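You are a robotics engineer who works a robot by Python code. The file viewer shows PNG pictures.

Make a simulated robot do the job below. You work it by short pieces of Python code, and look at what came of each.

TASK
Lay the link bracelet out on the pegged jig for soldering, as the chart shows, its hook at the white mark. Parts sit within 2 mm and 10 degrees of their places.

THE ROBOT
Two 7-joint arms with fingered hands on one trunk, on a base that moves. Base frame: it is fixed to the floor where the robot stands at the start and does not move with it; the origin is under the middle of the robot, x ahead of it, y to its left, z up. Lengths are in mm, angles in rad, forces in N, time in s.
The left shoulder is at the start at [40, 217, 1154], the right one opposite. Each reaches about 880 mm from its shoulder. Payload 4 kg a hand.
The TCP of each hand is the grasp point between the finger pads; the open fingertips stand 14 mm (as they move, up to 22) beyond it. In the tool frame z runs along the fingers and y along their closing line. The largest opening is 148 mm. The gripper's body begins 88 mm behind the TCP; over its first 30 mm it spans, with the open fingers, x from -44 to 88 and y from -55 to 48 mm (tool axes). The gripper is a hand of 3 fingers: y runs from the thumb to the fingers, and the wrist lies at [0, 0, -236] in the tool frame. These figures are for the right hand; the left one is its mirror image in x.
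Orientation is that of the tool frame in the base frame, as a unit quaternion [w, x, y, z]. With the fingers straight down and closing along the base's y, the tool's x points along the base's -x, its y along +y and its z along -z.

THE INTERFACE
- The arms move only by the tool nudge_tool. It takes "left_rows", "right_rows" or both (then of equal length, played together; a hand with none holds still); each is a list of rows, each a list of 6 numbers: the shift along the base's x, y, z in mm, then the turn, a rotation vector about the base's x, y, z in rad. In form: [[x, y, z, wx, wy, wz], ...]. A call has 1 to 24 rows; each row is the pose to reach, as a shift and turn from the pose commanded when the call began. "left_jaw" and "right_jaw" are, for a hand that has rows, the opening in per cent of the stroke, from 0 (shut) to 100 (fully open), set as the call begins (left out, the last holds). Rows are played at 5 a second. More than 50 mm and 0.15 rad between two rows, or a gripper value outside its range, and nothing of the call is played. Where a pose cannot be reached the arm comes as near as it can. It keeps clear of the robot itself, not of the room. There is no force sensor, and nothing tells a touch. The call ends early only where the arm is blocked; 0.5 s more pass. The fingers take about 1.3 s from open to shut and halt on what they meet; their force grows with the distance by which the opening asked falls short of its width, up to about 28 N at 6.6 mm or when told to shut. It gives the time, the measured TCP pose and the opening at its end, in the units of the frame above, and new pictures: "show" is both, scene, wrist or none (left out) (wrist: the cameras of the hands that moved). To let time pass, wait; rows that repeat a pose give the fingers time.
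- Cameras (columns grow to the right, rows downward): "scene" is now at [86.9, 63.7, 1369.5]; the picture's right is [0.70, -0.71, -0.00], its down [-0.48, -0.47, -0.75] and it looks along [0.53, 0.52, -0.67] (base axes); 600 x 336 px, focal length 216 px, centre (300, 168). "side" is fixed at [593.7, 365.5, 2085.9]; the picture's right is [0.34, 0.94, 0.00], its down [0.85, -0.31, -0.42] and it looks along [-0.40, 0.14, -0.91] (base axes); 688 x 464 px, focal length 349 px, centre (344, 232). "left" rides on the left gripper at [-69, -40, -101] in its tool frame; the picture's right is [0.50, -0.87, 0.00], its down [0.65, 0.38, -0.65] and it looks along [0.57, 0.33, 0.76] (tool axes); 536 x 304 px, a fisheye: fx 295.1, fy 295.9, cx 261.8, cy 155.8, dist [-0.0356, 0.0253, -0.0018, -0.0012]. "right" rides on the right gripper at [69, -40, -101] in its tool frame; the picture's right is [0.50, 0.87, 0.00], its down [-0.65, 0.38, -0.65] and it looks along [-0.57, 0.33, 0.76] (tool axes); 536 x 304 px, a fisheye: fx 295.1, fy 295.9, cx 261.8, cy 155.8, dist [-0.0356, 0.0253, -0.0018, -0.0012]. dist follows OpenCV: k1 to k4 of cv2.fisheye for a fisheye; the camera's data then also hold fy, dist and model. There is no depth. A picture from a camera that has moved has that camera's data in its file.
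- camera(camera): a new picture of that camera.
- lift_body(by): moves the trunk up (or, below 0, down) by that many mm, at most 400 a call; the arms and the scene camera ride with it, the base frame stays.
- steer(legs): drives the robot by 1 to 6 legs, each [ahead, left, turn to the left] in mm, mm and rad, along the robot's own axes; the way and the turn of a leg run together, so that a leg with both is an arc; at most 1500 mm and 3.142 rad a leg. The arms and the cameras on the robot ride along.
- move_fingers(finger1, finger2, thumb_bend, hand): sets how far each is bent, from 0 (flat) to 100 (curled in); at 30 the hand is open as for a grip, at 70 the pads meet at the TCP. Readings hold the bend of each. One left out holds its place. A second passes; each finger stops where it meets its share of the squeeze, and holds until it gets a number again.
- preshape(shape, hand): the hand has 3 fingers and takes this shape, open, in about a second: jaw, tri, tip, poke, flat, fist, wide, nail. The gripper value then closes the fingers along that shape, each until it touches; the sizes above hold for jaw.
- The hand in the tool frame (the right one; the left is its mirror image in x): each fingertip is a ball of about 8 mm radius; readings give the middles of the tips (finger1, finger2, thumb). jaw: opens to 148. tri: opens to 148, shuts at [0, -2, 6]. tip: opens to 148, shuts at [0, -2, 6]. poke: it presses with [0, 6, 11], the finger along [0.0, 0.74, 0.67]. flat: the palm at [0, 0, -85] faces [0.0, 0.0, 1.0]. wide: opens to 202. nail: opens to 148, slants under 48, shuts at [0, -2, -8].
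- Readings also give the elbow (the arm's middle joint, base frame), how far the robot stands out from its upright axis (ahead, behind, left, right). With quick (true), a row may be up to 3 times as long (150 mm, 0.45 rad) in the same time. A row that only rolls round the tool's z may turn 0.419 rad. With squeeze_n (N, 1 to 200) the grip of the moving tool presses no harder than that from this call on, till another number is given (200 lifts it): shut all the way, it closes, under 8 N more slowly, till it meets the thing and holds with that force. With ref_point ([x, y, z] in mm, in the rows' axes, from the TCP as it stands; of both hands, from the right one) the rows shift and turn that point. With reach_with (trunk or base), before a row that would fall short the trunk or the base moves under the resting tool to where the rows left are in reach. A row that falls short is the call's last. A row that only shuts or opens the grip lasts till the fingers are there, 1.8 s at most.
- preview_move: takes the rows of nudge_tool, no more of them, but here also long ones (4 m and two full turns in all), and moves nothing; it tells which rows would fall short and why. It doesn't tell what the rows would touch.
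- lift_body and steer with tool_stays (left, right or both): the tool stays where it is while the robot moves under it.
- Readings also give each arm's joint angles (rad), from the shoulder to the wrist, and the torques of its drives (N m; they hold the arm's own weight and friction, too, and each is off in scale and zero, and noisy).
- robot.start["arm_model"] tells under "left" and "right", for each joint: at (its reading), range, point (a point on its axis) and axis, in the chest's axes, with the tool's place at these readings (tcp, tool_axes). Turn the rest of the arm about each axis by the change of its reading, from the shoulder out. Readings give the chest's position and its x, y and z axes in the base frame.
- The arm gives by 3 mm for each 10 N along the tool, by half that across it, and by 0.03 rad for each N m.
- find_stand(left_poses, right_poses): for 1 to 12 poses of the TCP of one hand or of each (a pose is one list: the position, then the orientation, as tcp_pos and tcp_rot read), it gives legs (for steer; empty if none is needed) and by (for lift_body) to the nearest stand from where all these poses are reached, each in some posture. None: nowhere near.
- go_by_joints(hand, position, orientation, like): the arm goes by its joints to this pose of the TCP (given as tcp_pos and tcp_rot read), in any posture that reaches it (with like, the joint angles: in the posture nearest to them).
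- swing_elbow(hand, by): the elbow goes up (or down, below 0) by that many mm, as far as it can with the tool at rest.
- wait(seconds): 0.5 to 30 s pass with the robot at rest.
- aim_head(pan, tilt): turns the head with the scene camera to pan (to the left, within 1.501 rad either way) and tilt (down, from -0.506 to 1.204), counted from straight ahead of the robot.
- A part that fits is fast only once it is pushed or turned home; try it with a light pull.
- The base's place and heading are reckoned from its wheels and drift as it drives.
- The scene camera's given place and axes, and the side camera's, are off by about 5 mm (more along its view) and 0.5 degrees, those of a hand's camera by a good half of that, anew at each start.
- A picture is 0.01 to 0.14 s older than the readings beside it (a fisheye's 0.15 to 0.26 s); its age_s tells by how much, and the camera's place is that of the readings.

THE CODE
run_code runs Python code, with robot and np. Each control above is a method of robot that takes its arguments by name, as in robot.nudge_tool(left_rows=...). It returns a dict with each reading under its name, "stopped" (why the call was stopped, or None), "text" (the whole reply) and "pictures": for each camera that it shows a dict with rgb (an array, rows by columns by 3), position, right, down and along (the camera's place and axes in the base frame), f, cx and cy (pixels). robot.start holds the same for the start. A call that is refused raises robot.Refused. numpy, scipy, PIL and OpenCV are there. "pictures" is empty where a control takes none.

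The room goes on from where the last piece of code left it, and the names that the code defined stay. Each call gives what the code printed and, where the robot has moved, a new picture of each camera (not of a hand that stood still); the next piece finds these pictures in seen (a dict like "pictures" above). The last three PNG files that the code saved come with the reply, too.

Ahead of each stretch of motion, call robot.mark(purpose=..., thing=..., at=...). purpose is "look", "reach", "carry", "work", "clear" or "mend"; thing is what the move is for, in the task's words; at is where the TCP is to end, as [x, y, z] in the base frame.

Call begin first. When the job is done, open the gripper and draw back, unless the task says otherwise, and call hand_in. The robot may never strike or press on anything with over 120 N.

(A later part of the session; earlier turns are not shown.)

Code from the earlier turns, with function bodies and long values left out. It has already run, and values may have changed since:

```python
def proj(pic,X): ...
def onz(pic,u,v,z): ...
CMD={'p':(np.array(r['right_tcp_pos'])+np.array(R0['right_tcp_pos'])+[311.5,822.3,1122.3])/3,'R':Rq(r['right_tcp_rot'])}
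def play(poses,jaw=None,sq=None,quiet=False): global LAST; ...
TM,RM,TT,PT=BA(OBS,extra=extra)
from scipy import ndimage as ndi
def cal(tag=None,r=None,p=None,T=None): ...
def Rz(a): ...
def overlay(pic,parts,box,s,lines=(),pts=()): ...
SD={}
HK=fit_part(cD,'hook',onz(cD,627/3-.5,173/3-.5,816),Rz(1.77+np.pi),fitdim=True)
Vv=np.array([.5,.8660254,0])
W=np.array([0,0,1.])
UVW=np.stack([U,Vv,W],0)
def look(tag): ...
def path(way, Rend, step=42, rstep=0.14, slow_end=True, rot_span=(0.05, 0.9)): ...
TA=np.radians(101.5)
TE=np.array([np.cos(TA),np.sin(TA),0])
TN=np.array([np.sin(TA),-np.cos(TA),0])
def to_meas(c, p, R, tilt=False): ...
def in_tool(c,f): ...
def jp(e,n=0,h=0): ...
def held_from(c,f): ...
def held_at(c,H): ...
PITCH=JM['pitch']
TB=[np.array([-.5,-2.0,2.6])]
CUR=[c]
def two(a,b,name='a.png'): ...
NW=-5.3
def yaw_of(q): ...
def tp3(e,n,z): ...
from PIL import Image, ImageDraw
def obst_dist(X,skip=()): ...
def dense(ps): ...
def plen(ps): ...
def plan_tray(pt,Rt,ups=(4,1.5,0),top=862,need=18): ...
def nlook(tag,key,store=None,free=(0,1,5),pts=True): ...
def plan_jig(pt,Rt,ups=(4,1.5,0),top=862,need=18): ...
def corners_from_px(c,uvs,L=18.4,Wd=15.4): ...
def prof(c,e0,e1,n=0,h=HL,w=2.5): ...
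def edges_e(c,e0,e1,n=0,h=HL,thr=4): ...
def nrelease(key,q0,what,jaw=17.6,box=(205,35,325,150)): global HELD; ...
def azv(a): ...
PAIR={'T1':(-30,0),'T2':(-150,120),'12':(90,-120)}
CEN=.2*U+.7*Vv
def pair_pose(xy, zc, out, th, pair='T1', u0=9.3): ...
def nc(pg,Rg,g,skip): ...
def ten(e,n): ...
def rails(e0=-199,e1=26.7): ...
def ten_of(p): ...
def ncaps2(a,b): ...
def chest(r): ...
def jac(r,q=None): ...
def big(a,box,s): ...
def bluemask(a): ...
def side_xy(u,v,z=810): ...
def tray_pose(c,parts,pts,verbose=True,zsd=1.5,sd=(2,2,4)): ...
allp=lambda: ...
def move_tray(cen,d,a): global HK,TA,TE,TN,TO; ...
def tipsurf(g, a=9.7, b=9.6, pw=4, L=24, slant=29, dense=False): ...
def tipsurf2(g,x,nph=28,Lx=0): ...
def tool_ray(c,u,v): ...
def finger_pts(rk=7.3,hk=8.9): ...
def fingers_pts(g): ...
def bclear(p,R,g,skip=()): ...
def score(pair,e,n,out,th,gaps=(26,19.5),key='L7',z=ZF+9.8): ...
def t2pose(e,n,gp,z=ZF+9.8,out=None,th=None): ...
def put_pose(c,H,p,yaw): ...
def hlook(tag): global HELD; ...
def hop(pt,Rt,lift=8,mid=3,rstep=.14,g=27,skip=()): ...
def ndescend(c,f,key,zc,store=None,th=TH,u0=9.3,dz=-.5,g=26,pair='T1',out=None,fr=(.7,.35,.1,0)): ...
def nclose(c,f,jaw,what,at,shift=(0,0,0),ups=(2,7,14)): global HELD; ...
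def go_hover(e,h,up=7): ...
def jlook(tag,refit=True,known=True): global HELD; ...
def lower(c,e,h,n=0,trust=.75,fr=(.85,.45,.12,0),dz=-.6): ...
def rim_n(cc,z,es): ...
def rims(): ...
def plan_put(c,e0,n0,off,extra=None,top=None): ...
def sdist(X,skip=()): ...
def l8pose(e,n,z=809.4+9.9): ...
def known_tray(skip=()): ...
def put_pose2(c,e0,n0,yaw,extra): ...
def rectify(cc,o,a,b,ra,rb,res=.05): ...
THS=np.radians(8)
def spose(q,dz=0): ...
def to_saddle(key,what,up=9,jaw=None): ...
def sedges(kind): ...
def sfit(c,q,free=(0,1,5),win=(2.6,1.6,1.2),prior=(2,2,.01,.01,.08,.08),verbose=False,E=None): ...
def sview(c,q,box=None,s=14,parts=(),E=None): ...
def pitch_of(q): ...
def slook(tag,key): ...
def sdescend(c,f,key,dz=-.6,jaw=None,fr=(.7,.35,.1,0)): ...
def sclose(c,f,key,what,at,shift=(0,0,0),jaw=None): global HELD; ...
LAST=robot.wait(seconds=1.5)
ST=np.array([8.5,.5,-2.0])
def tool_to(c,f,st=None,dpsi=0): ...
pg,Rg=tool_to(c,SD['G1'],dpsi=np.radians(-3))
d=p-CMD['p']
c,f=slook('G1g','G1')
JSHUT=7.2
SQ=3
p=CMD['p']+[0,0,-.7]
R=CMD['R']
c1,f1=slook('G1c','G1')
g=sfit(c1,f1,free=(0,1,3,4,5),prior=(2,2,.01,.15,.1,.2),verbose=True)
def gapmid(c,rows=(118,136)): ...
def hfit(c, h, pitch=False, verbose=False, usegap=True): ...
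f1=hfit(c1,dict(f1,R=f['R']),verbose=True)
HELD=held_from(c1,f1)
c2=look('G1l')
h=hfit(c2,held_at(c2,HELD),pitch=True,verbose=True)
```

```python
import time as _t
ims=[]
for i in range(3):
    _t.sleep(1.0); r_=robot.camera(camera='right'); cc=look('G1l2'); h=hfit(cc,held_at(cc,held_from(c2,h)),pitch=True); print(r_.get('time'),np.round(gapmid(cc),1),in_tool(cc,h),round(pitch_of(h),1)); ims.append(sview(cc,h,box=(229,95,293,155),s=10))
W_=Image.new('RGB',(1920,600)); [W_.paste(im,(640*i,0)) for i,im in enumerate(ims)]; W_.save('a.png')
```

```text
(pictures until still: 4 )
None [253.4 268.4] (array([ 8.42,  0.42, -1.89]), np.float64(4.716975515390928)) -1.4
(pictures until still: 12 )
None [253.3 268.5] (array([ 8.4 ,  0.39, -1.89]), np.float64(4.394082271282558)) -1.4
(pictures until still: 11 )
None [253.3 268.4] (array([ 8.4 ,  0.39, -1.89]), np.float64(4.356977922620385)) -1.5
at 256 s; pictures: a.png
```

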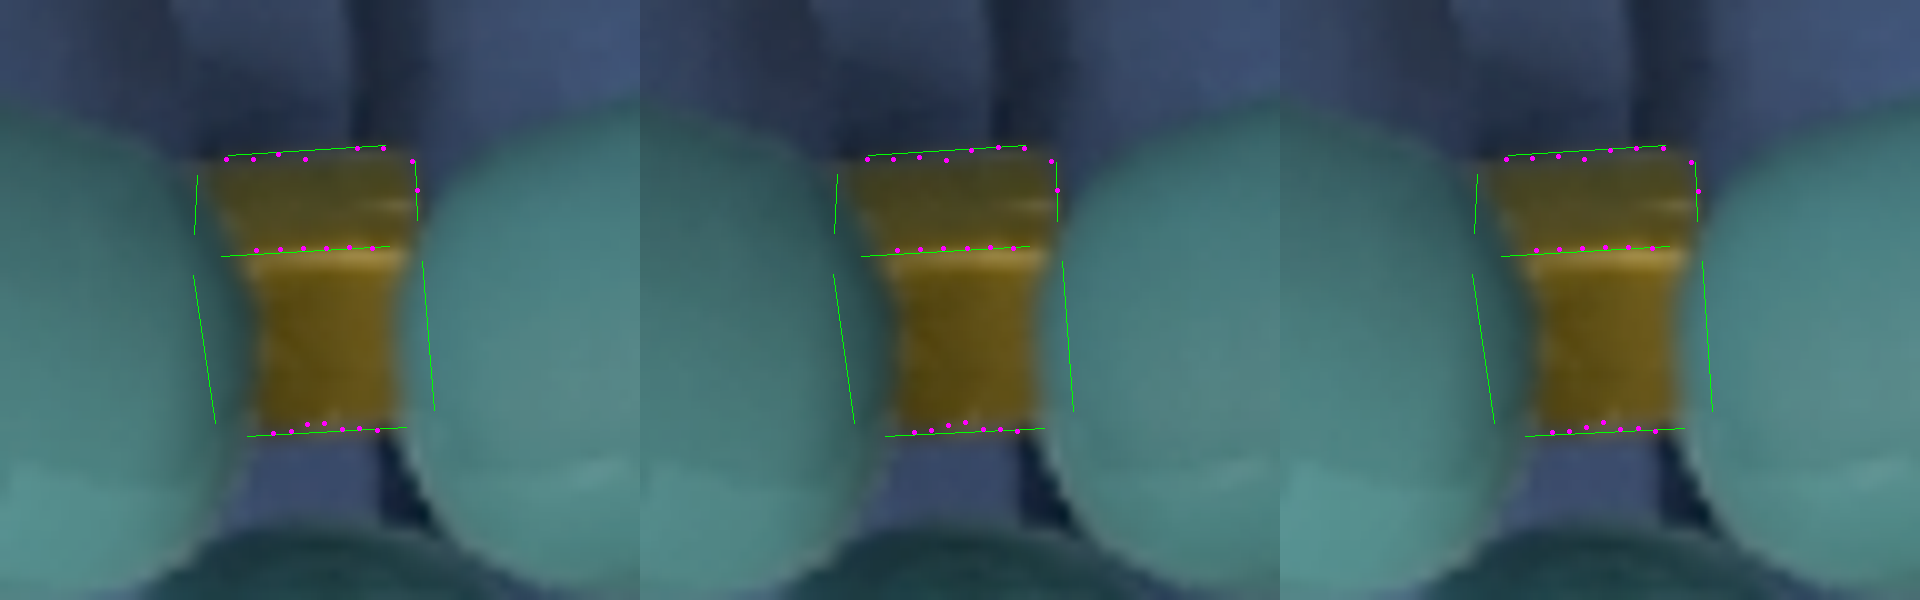

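```python
LAST=robot.wait(seconds=1.2)
c3=look('G1l3'); h=hfit(c3,held_at(c3,held_from(cc,h)),pitch=True); print(np.round(gapmid(c3),1),in_tool(c3,h),round(pitch_of(h),1),LAST['right_finger_gap'],LAST['right_fingertips'])
two(sview(cc,dict(h,O=[]),box=(229,95,293,155)),sview(c3,h,box=(229,95,293,155)))
```

```text
(pictures until still: 6 )
[251.4 270.1] (array([ 8.87,  1.1 , -1.95]), np.float64(0.39063034117192325)) -2.2 11.6 [[12.9, 6.8, -7.9], [-11.7, 7.4, -8.2], [0.8, -13.4, -8.1]]
at 257 s; pictures: scene, side, a.png
```

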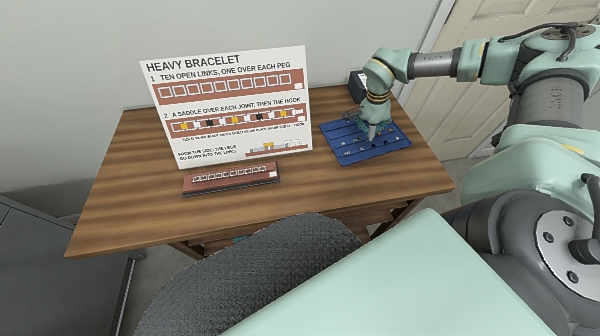

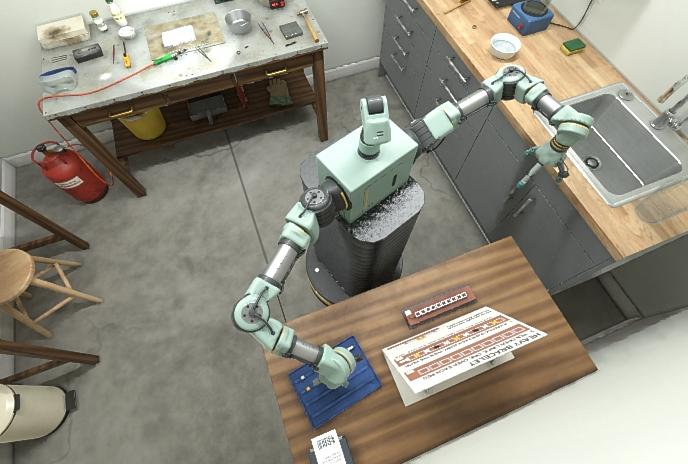

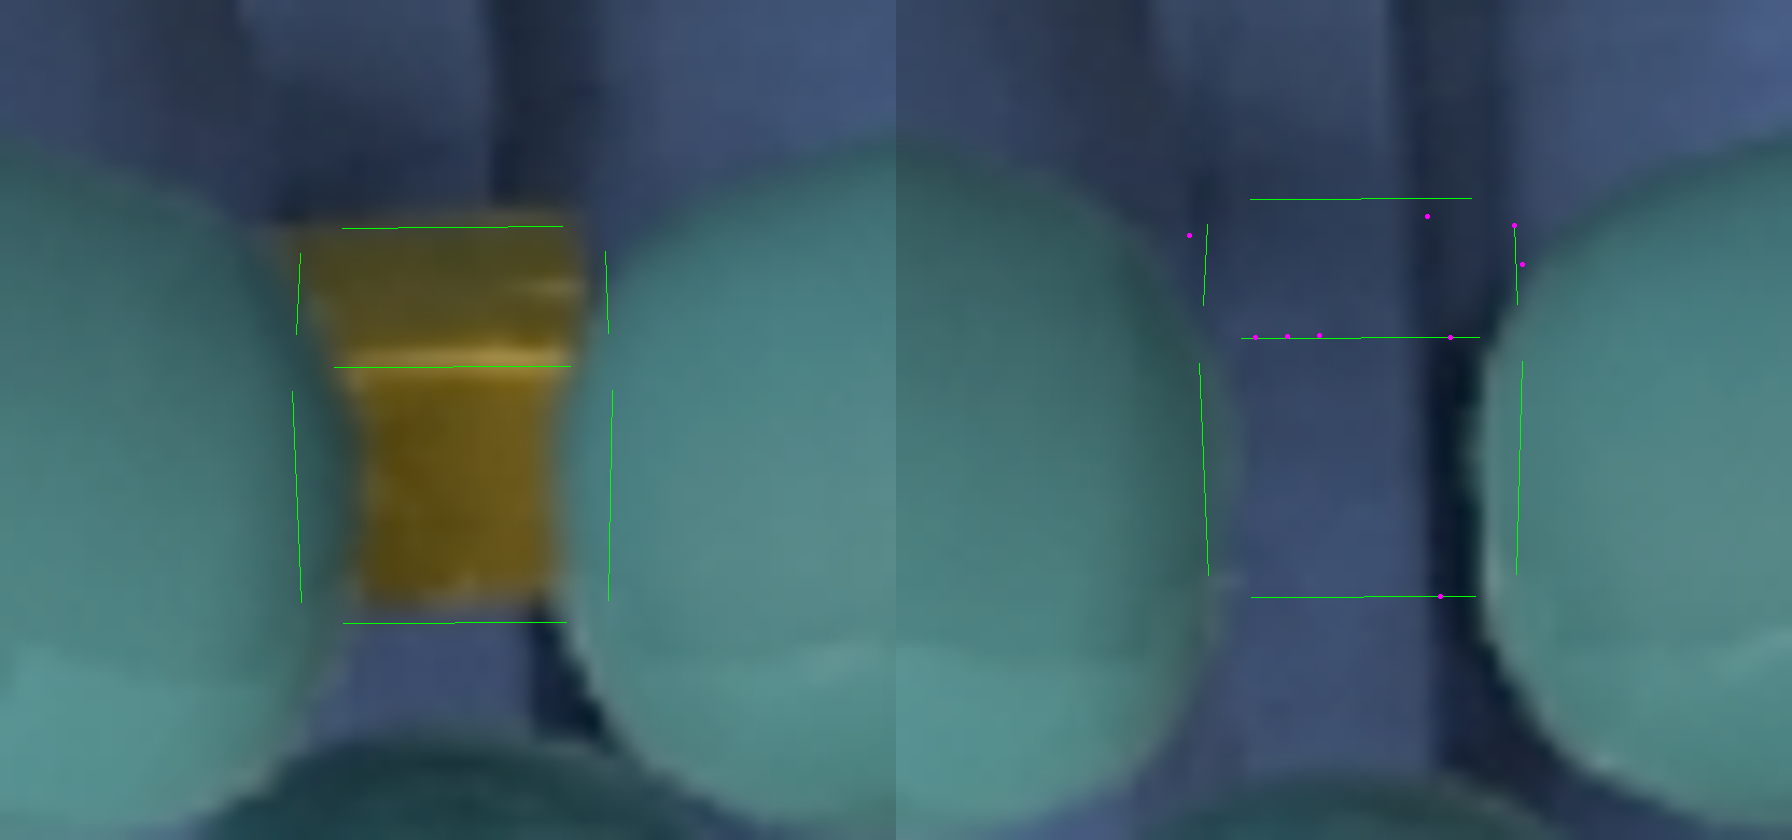

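```python
HELD=None
c=c3; t,R=c['T']; c.update(cal(p=c,T=(CMD['p']+TB[0]+[0,0,-.8],R))); c=tray_pose(c,allp(),known_tray()); TB[0]=c['T'][0]-CMD['p']; CUR[0]=c
Image.fromarray(c['rgb']).resize((1608,912),Image.BICUBIC).save('a.png')
s1=np.mean([robot.camera(camera='side')['pictures']['side']['rgb'].astype(float) for i in range(3)],0).astype(np.uint8)
s2=np.mean([robot.camera(camera='scene')['pictures']['scene']['rgb'].astype(float) for i in range(3)],0).astype(np.uint8)
two(big(s1,(275,325,395,440),7),big(s2,(310,90,430,205),7),'b.png')
```

```text
tray fix [ 0.34  0.41  0.5  -2.21 -0.07  5.07] sd [0.13 0.52 0.16] edges 40 pts 1 rms 0.63
at 257 s; pictures: a.png, b.png
```

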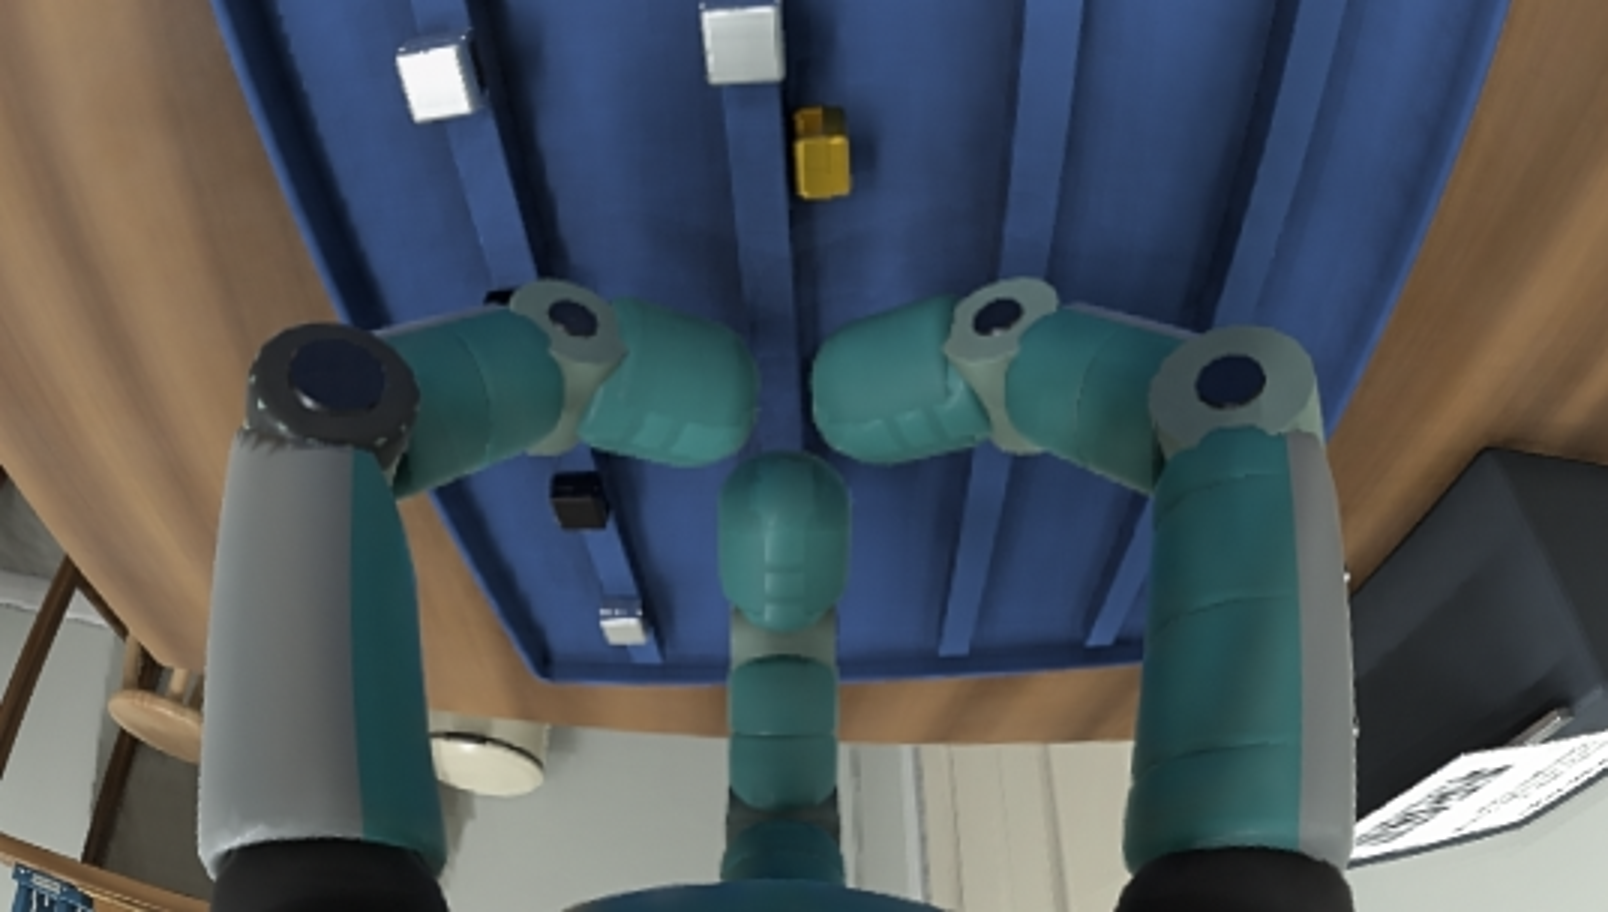

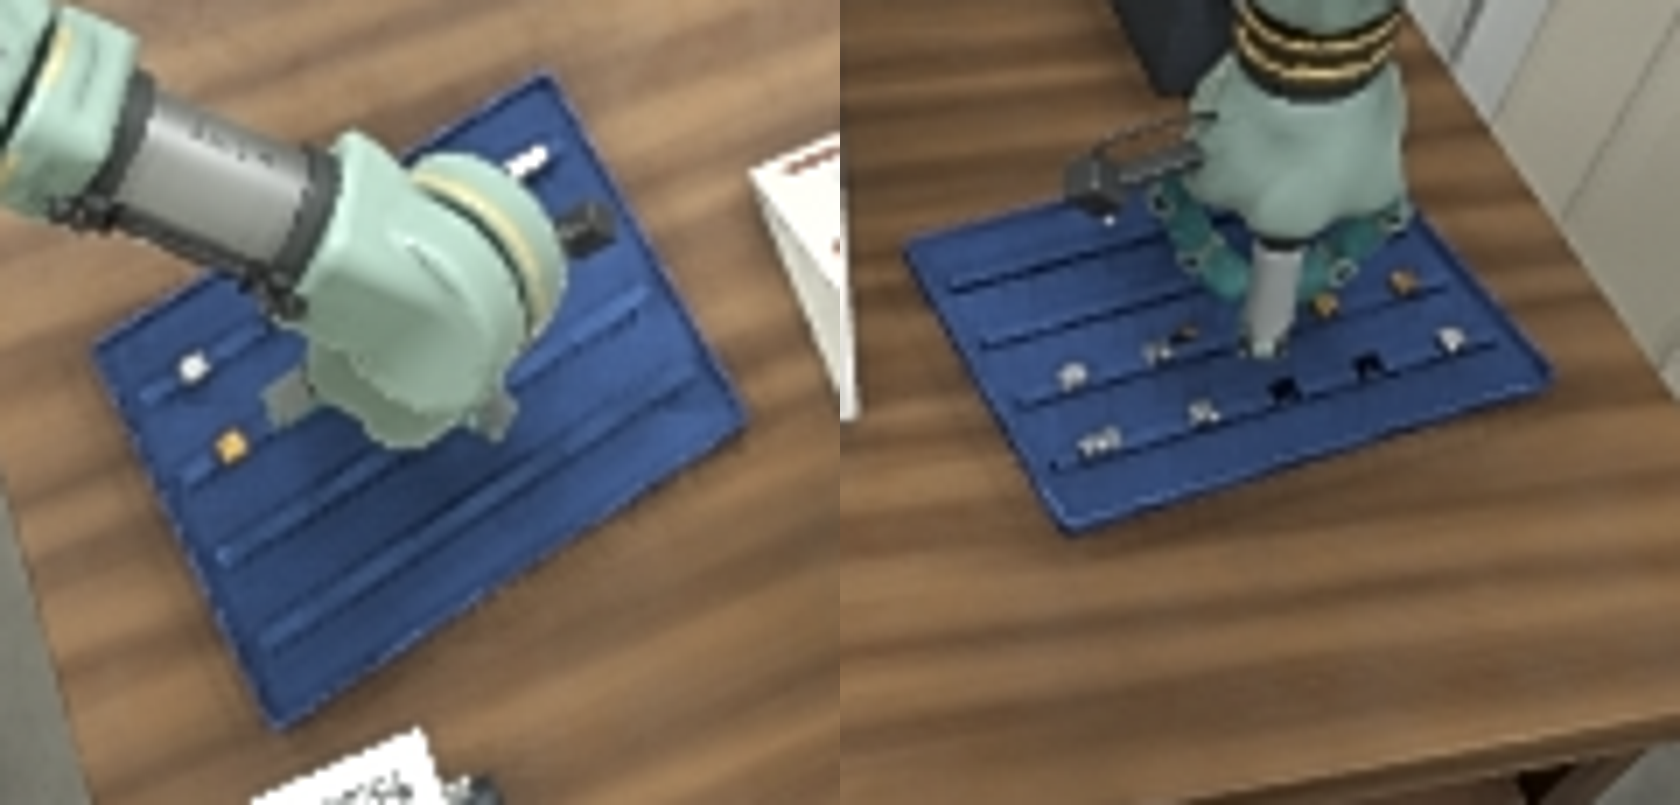

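```python
ps_=[robot.camera(camera='right')['pictures']['right']['rgb'].astype(float) for i in range(8)]
cz=dict(c); cz['rgb']=np.clip(np.mean(ps_,0)**.75*255**.25,0,255).astype(np.uint8)
overlay(cz,[],(245,15,305,80),15).save('a.png')
for z in (809.3,812,813.1):
    print(z,[ten_of(np.array(onz(c,u/3-.33,v/3-.33,z)).reshape(-1))[:2] for u,v in ((797,137),(849,135),(850,197),(799,199))])
print([ten_of(np.array(onz(c,u/3-.33,v/3-.33,802.8)).reshape(-1))[:2] for u,v in ((796,108),(846,106))], ten_of(c['position']))
```

```text
809.3 [array([-61.36,   5.81]), array([-61.33,  12.87]), array([-71.5 ,  12.87]), array([-71.53,   5.61])]
812 [array([-59.93,   5.86]), array([-59.91,  12.74]), array([-69.82,  12.74]), array([-69.85,   5.67])]
813.1 [array([-59.35,   5.88]), array([-59.32,  12.69]), array([-69.13,  12.69]), array([-69.16,   5.69])]
[array([-60.02,   5.79]), array([-59.99,  12.84])] [ -4.14   7.67 917.41]
at 257 s; pictures: a.png
```

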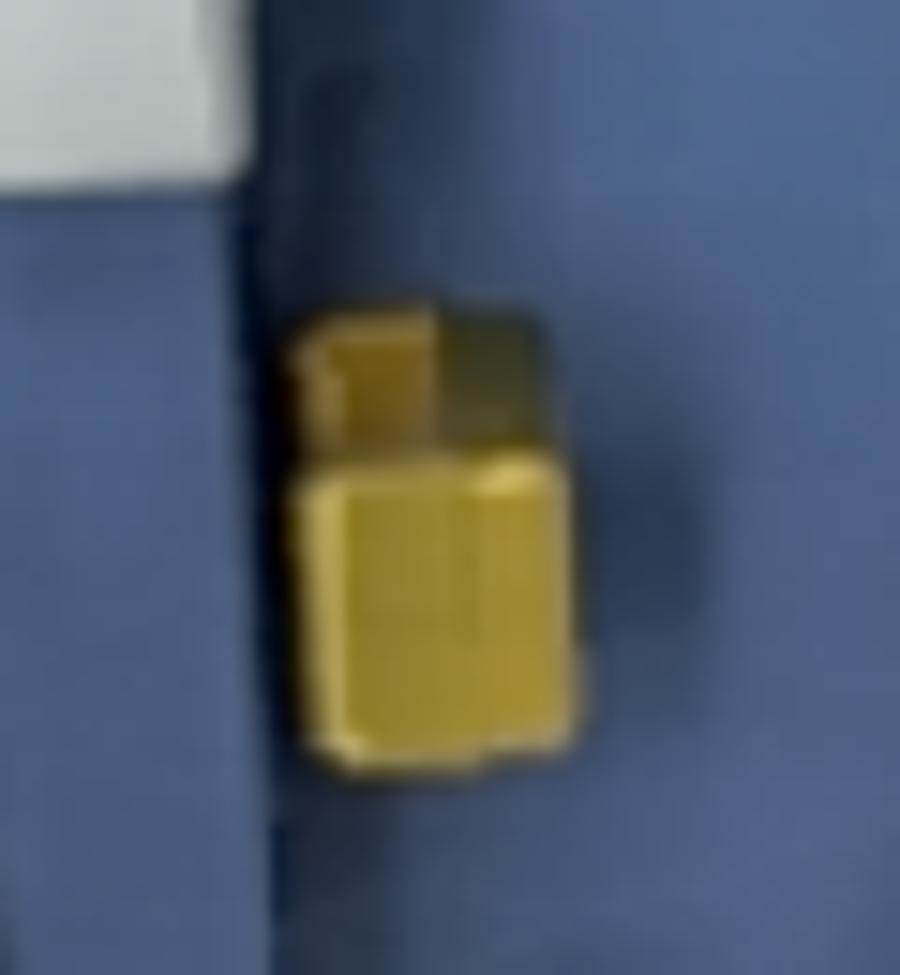

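```python
GF=dict(kind='saddle',p=tp3(-64.25,9.3,813.1),R=Rz(TA),dim=np.array([9.8,6.9]),col='gold')
SD['X1']=GF
def known_tray(skip=()):
    return [q for k,q in SD.items() if k not in skip and k[0] in 'SG']+([HK] if (HK is not None and 'H' not in skip) else [])
ST=np.array([8.8,.5,1.6]); JOPEN=11.5; JSHUT=4.0; SQ=4
def spose(q):
    R=pair_pose([0,0],0,TA,THS,'T1')[1]; return q['p']-R@(UVW.T@ST),R
pg,Rg=spose(SD['G2']); print(bclear(pg,Rg,17,('G2',)))
p,R=to_meas(c,pg+[0,0,7],Rg); p=p+[0,0,-.6]; P0=CMD['p']
ps=path([[*(P0+(p-P0)*.5)[:2],P0[2]+3],p+[0,0,2]],R,step=20)+[(p,R)]
print(len(ps),[min(min(v[1],v[3]) for v in bclear(x+TB[0],R_,17).values()) for x,R_ in ps])
robot.mark(purpose="reach", thing="gold saddle", at=[float(v) for v in pg])
play(ps,jaw=JOPEN)
c,f=slook('G2h','G2')
sview(c,f).save('a.png')
```

```text
{'f1': ('rail1', 8.6, 'G3', 33.3), 'f2': ('rail1', 7.5, 'G3', 6.6), 'th': ('rail1', 8.4, 'B2', 3.9)}
5 [12.7, 12.5, 10.3, 9.2, 7.8]
t 258.4 tcp [530.4, 303.8, 824.1] err [-0.96 -0.8   1.43] rot err(mrad) [-6.  3. -2.] gap 17.0 stopped None
(pictures until still: 10 )
tray fix [-0.2   0.21  2.07 -0.54 -1.86  3.24] sd [0.21 1.   0.23] edges 28 pts 1 rms 0.64
saddle [-134.13    0.11  816.  ] yaw 0.0 in tool [9.62 1.06 9.72] rms 0.47 41 true-cmd [-0.62  0.5   4.35]
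at 258 s; pictures: scene, right, side, a.png
```

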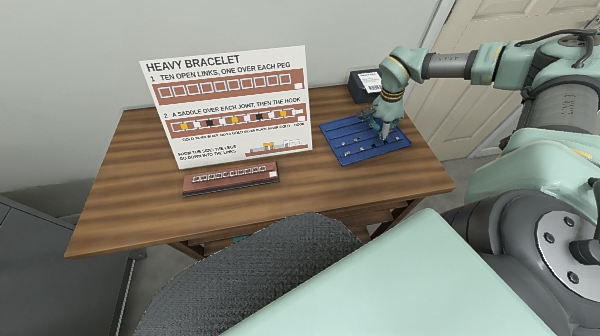

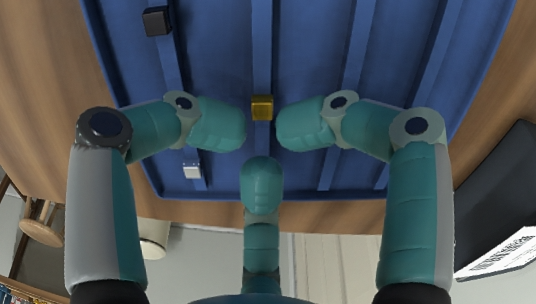

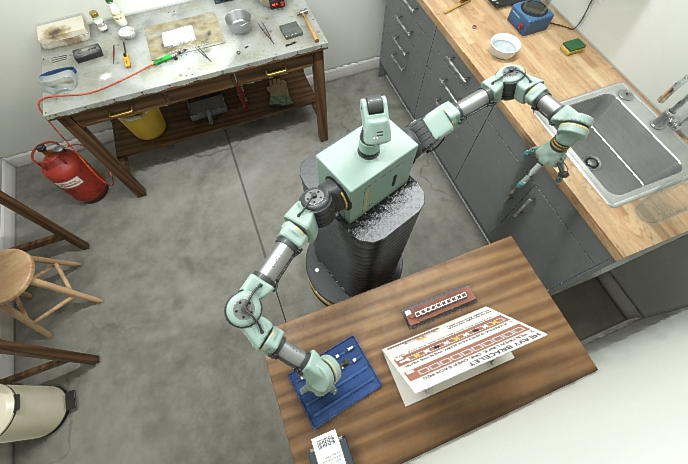

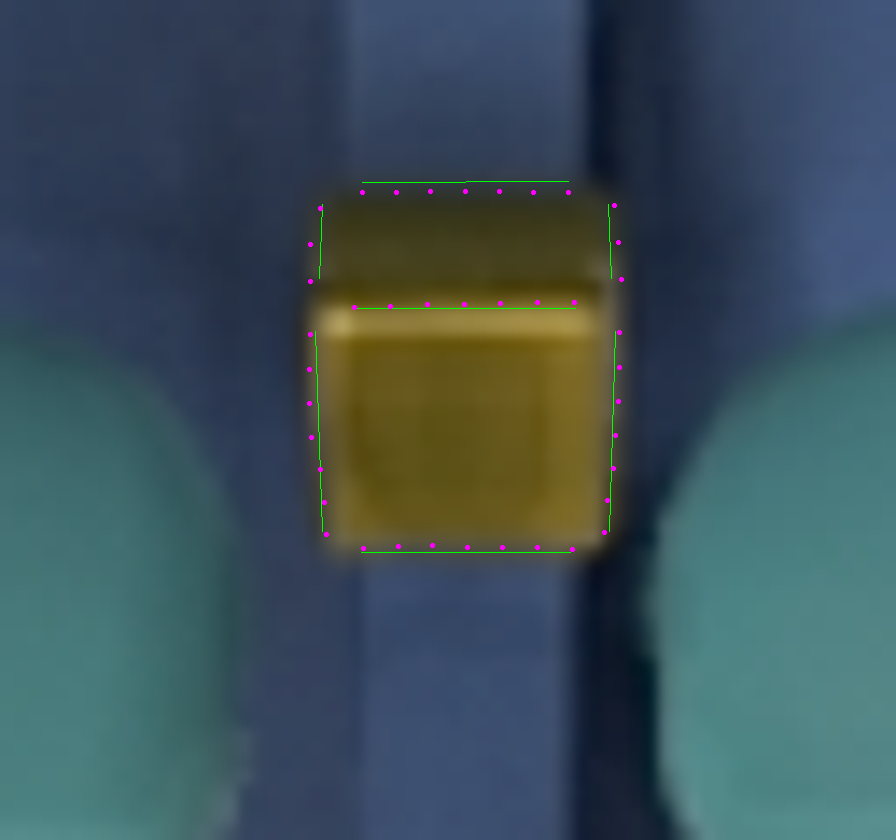

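```python
import inspect
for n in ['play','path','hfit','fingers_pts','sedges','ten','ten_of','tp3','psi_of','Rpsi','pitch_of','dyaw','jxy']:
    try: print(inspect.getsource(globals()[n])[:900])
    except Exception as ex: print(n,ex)
print('CEN',CEN,'NW',NW,'W',W,'PAIR',PAIR,'ST',ST, 'TM',TM)
two(sview(c,f,box=(215,60,310,160),s=7),Image.fromarray(c['rgb']).resize((1234,700)))
```

```text
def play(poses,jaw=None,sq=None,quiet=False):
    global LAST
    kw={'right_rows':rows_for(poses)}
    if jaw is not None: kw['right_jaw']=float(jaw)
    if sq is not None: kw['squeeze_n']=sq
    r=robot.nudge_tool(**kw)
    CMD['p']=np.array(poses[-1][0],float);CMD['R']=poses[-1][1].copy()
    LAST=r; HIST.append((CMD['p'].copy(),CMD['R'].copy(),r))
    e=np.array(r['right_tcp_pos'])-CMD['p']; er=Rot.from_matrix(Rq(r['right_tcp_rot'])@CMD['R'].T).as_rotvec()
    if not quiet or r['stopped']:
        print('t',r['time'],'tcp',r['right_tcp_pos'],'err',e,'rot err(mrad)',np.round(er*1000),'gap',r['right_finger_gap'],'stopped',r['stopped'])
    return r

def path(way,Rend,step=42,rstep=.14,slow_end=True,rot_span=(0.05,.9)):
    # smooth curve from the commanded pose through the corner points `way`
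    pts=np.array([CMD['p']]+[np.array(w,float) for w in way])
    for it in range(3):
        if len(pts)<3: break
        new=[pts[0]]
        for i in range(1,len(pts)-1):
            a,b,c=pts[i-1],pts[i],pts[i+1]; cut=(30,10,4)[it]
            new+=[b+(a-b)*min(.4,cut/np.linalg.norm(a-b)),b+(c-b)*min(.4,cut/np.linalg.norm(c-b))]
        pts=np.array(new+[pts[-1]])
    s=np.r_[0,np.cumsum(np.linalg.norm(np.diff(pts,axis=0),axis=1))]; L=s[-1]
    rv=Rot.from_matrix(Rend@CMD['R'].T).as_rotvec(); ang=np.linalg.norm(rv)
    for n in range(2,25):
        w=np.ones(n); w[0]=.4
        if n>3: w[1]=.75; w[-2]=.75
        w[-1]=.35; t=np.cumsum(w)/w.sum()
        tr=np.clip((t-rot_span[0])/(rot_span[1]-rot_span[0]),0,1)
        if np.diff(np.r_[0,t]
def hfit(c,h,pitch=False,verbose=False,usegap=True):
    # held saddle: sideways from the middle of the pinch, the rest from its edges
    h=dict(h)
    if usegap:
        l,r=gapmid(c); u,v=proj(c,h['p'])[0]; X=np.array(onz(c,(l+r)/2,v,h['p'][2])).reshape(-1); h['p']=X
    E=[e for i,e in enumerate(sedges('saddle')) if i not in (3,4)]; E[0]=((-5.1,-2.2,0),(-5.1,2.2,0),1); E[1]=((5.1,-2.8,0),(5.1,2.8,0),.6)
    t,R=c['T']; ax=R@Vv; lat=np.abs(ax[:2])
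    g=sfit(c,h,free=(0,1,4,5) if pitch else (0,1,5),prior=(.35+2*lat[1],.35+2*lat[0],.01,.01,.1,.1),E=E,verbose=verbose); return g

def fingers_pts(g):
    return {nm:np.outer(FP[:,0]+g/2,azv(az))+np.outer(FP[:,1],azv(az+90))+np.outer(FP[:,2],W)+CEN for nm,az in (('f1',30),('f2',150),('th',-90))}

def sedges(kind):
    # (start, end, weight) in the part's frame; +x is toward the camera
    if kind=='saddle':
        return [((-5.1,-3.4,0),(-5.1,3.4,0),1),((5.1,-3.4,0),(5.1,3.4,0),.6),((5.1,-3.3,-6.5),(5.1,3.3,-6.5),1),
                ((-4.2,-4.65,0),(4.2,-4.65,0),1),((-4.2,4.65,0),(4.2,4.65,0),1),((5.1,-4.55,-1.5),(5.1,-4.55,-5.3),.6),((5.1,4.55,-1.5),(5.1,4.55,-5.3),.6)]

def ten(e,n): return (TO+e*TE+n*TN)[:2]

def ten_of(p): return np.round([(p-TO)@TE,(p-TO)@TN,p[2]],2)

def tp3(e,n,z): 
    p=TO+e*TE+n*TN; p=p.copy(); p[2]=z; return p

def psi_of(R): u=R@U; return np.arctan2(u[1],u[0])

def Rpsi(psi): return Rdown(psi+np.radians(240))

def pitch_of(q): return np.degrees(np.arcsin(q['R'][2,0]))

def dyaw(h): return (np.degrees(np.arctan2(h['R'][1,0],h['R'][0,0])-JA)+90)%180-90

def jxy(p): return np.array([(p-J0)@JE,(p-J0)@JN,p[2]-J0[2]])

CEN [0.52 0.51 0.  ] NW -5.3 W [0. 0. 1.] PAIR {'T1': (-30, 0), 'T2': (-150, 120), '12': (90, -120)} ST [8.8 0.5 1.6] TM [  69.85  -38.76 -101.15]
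at 258 s; pictures: a.png
```

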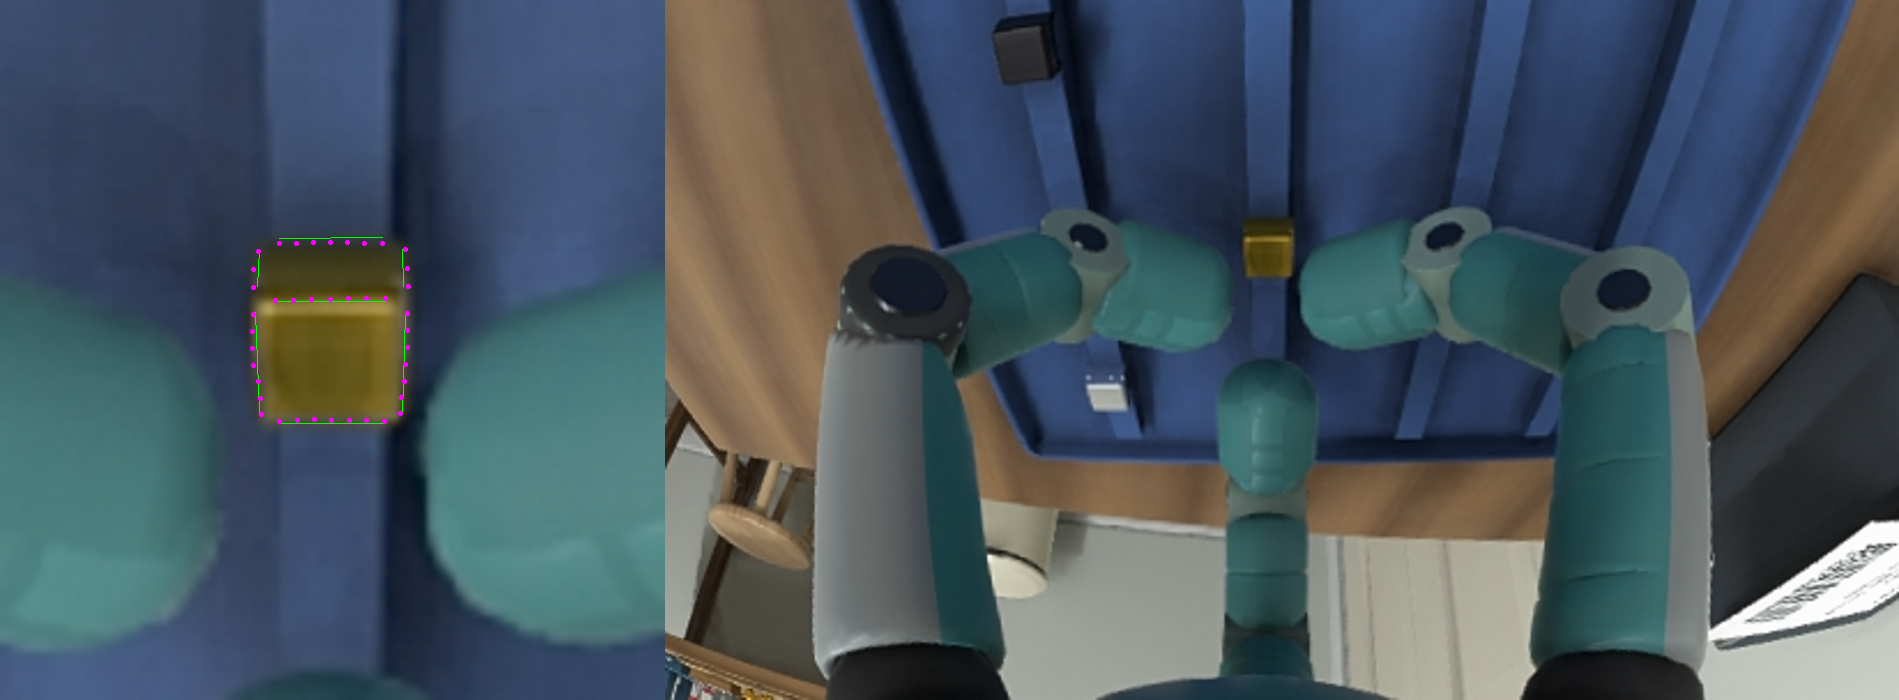

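```python
def sdown(c,f,key,st=None,dz=-.6,jaw=None,fr=(.7,.35,.1,0)):
    pg,Rg=tool_to(c,f,st)
    p,R=to_meas(c,pg,Rg); p=p+[0,0,dz]; d=p-CMD['p']; print('step',d)
    play([(p+[0,0,-d[2]*a],R) for a in fr],jaw=jaw,quiet=True); TB[0]=TB[0]-[0,0,dz]
    c,f=slook(key+'g',key); print(LAST['right_finger_gap'],LAST['right_fingertips'],'read-cmd',np.array(LAST['right_tcp_pos'])-CMD['p']); return c,f
c,f=sdown(c,f,'G2')
two(sview(c,f,box=(215,75,310,175),s=7),Image.fromarray(c['rgb']).resize((1234,700)))
```

```text
step [ 0.61 -0.27 -8.76]
tray fix [ 0.69 -0.53 -0.17 -1.93 -2.8   3.33] sd [0.2  0.99 0.19] edges 29 pts 1 rms 0.83
saddle [-134.19    0.12  816.  ] yaw -0.3 in tool [ 9.57  0.04 -0.11] rms 0.4 33 true-cmd [ 0.03 -0.46  3.38]
17.0 [[13.4, 7.7, -7.8], [-15.0, 8.9, -8.3], [0.1, -16.7, -9.0]] read-cmd [-0.37 -0.23  0.38]
at 260 s; pictures: scene, right, side, a.png
```

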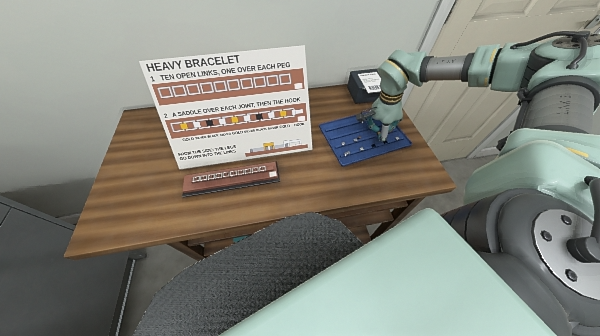

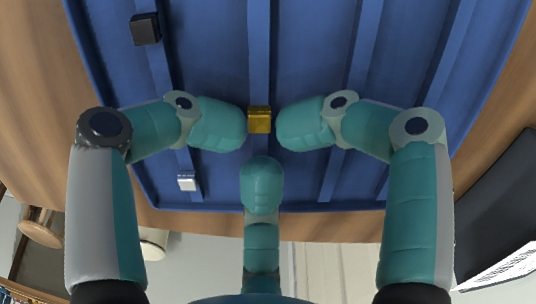

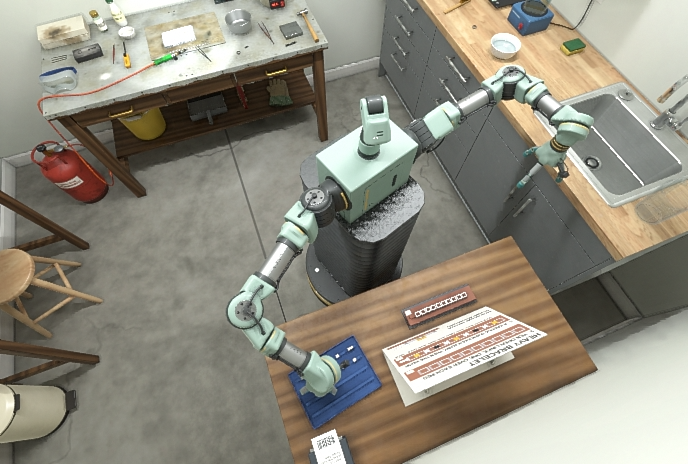

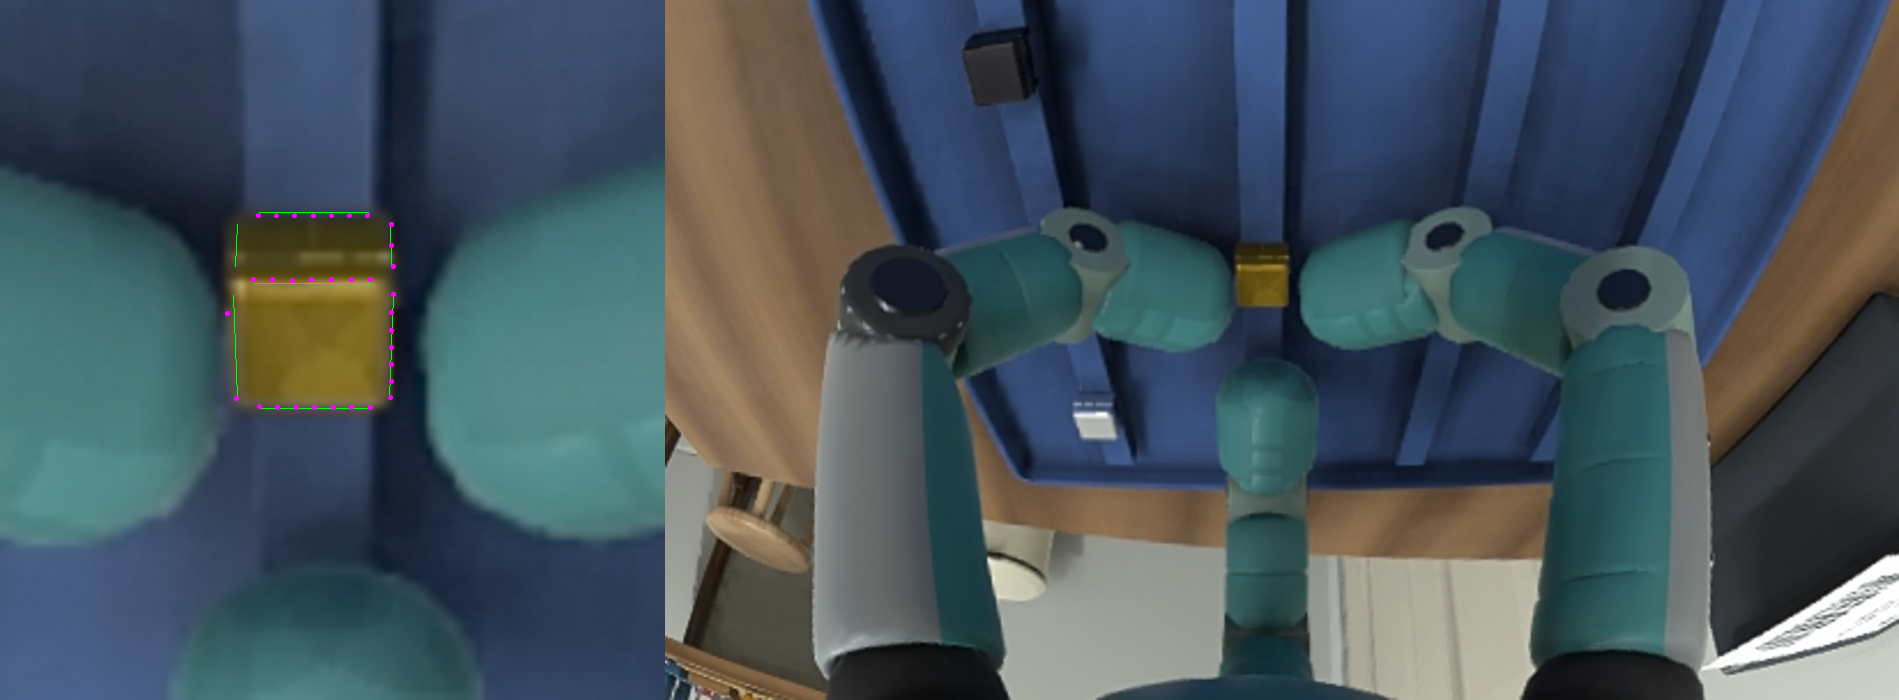

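```python
pg,Rg=tool_to(c,f); p,R=to_meas(c,pg,Rg); print(p-CMD['p'])
play([(p,CMD['R'])],quiet=True)
c,f=slook('G2g','G2'); print('read-cmd',np.array(LAST['right_tcp_pos'])-CMD['p'])
two(sview(c,f,box=(215,75,310,175),s=7),Image.fromarray(c['rgb']).resize((1234,700)))
```

```text
[-0.63  0.91  1.58]
(pictures until still: 5 )
tray fix [ 0.46 -0.02 -0.79 -1.2  -2.34  3.83] sd [0.2  0.99 0.18] edges 28 pts 1 rms 0.8
saddle [-133.99    0.18  816.  ] yaw 0.1 in tool [9.18 0.05 0.07] rms 0.26 34 true-cmd [ 0.61 -0.76  1.92]
read-cmd [-0.14 -1.24  1.71]
at 260 s; pictures: scene, side, a.png
```

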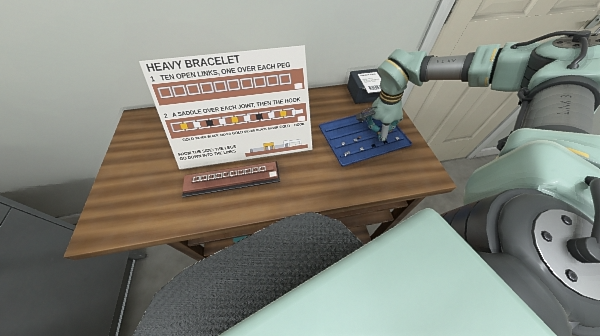

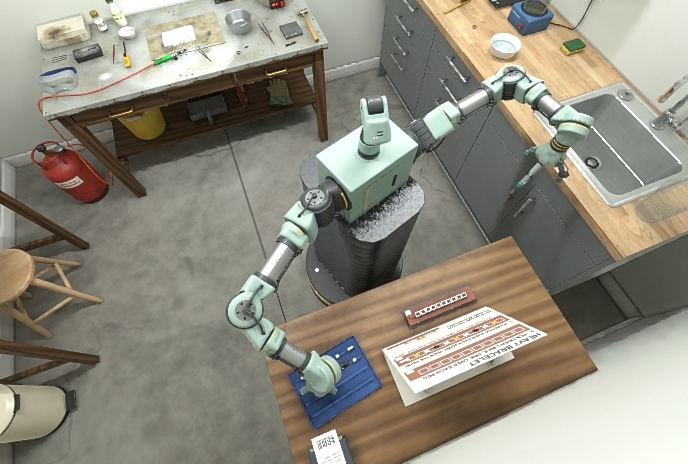

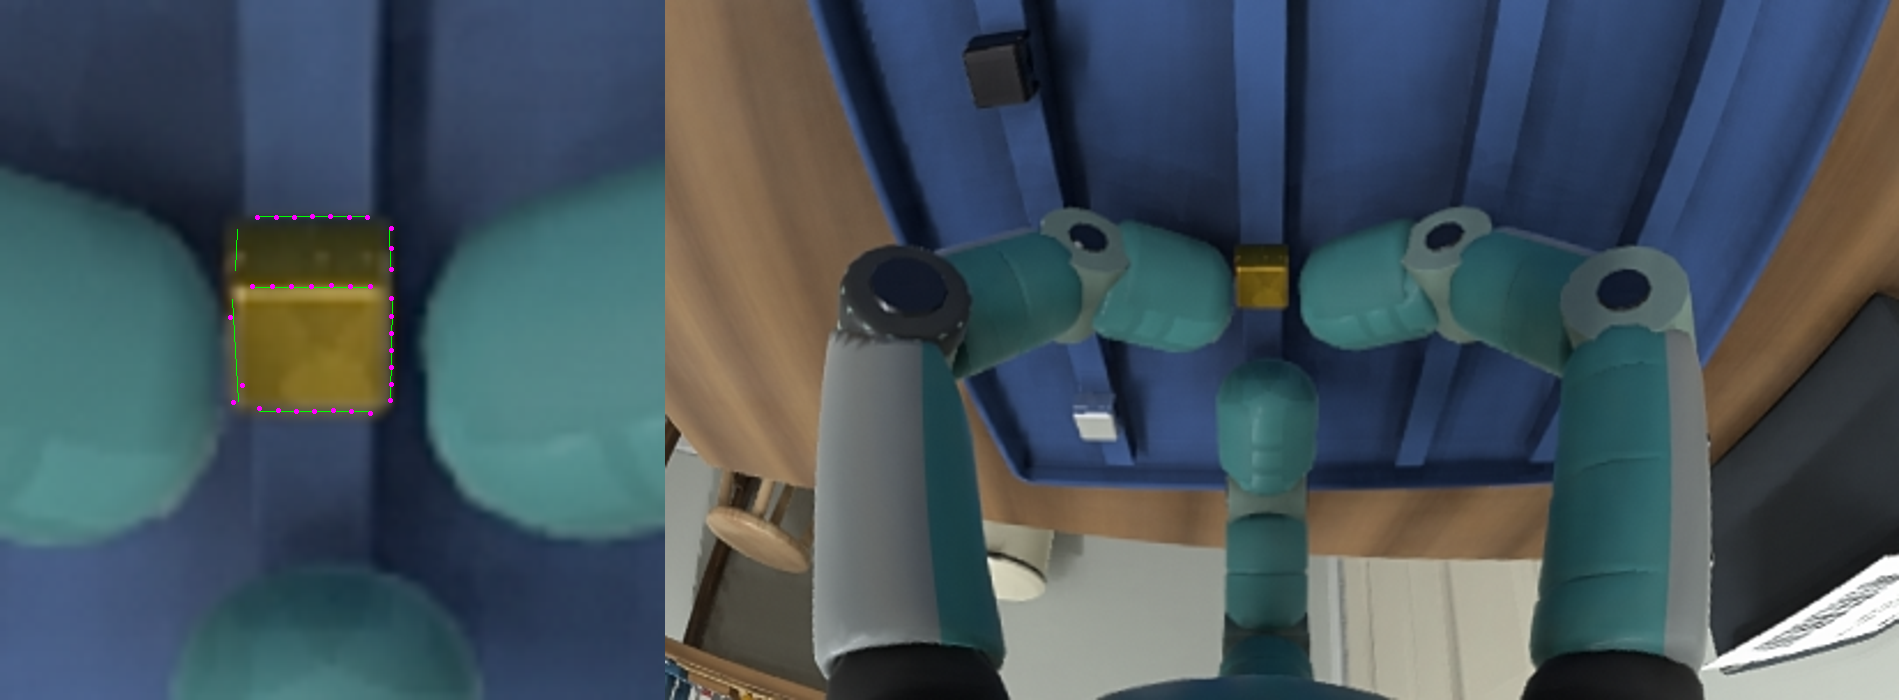

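```python
pg,Rg=tool_to(c,f); p,R=to_meas(c,pg,Rg); d=p-CMD['p']; print(d)
play([(CMD['p']+d*[.8,.6,.9],CMD['R'])],quiet=True)
c,f=slook('G2g','G2'); print('read-cmd',np.array(LAST['right_tcp_pos'])-CMD['p'],LAST['time'])
two(sview(c,f,box=(215,75,310,175),s=7),Image.fromarray(c['rgb']).resize((1234,700)))
```

```text
[-0.55  0.51  1.46]
tray fix [ 0.53  0.57  0.54 -1.46 -2.34  4.49] sd [0.2  1.02 0.19] edges 28 pts 1 rms 0.77
saddle [-134.57    0.29  816.  ] yaw -0.8 in tool [ 8.41 -0.03  1.62] rms 0.43 33 true-cmd [ 1.16 -0.63  2.03]
read-cmd [ 0.51 -2.34  0.89] 260.9
at 261 s; pictures: scene, side, a.png
```

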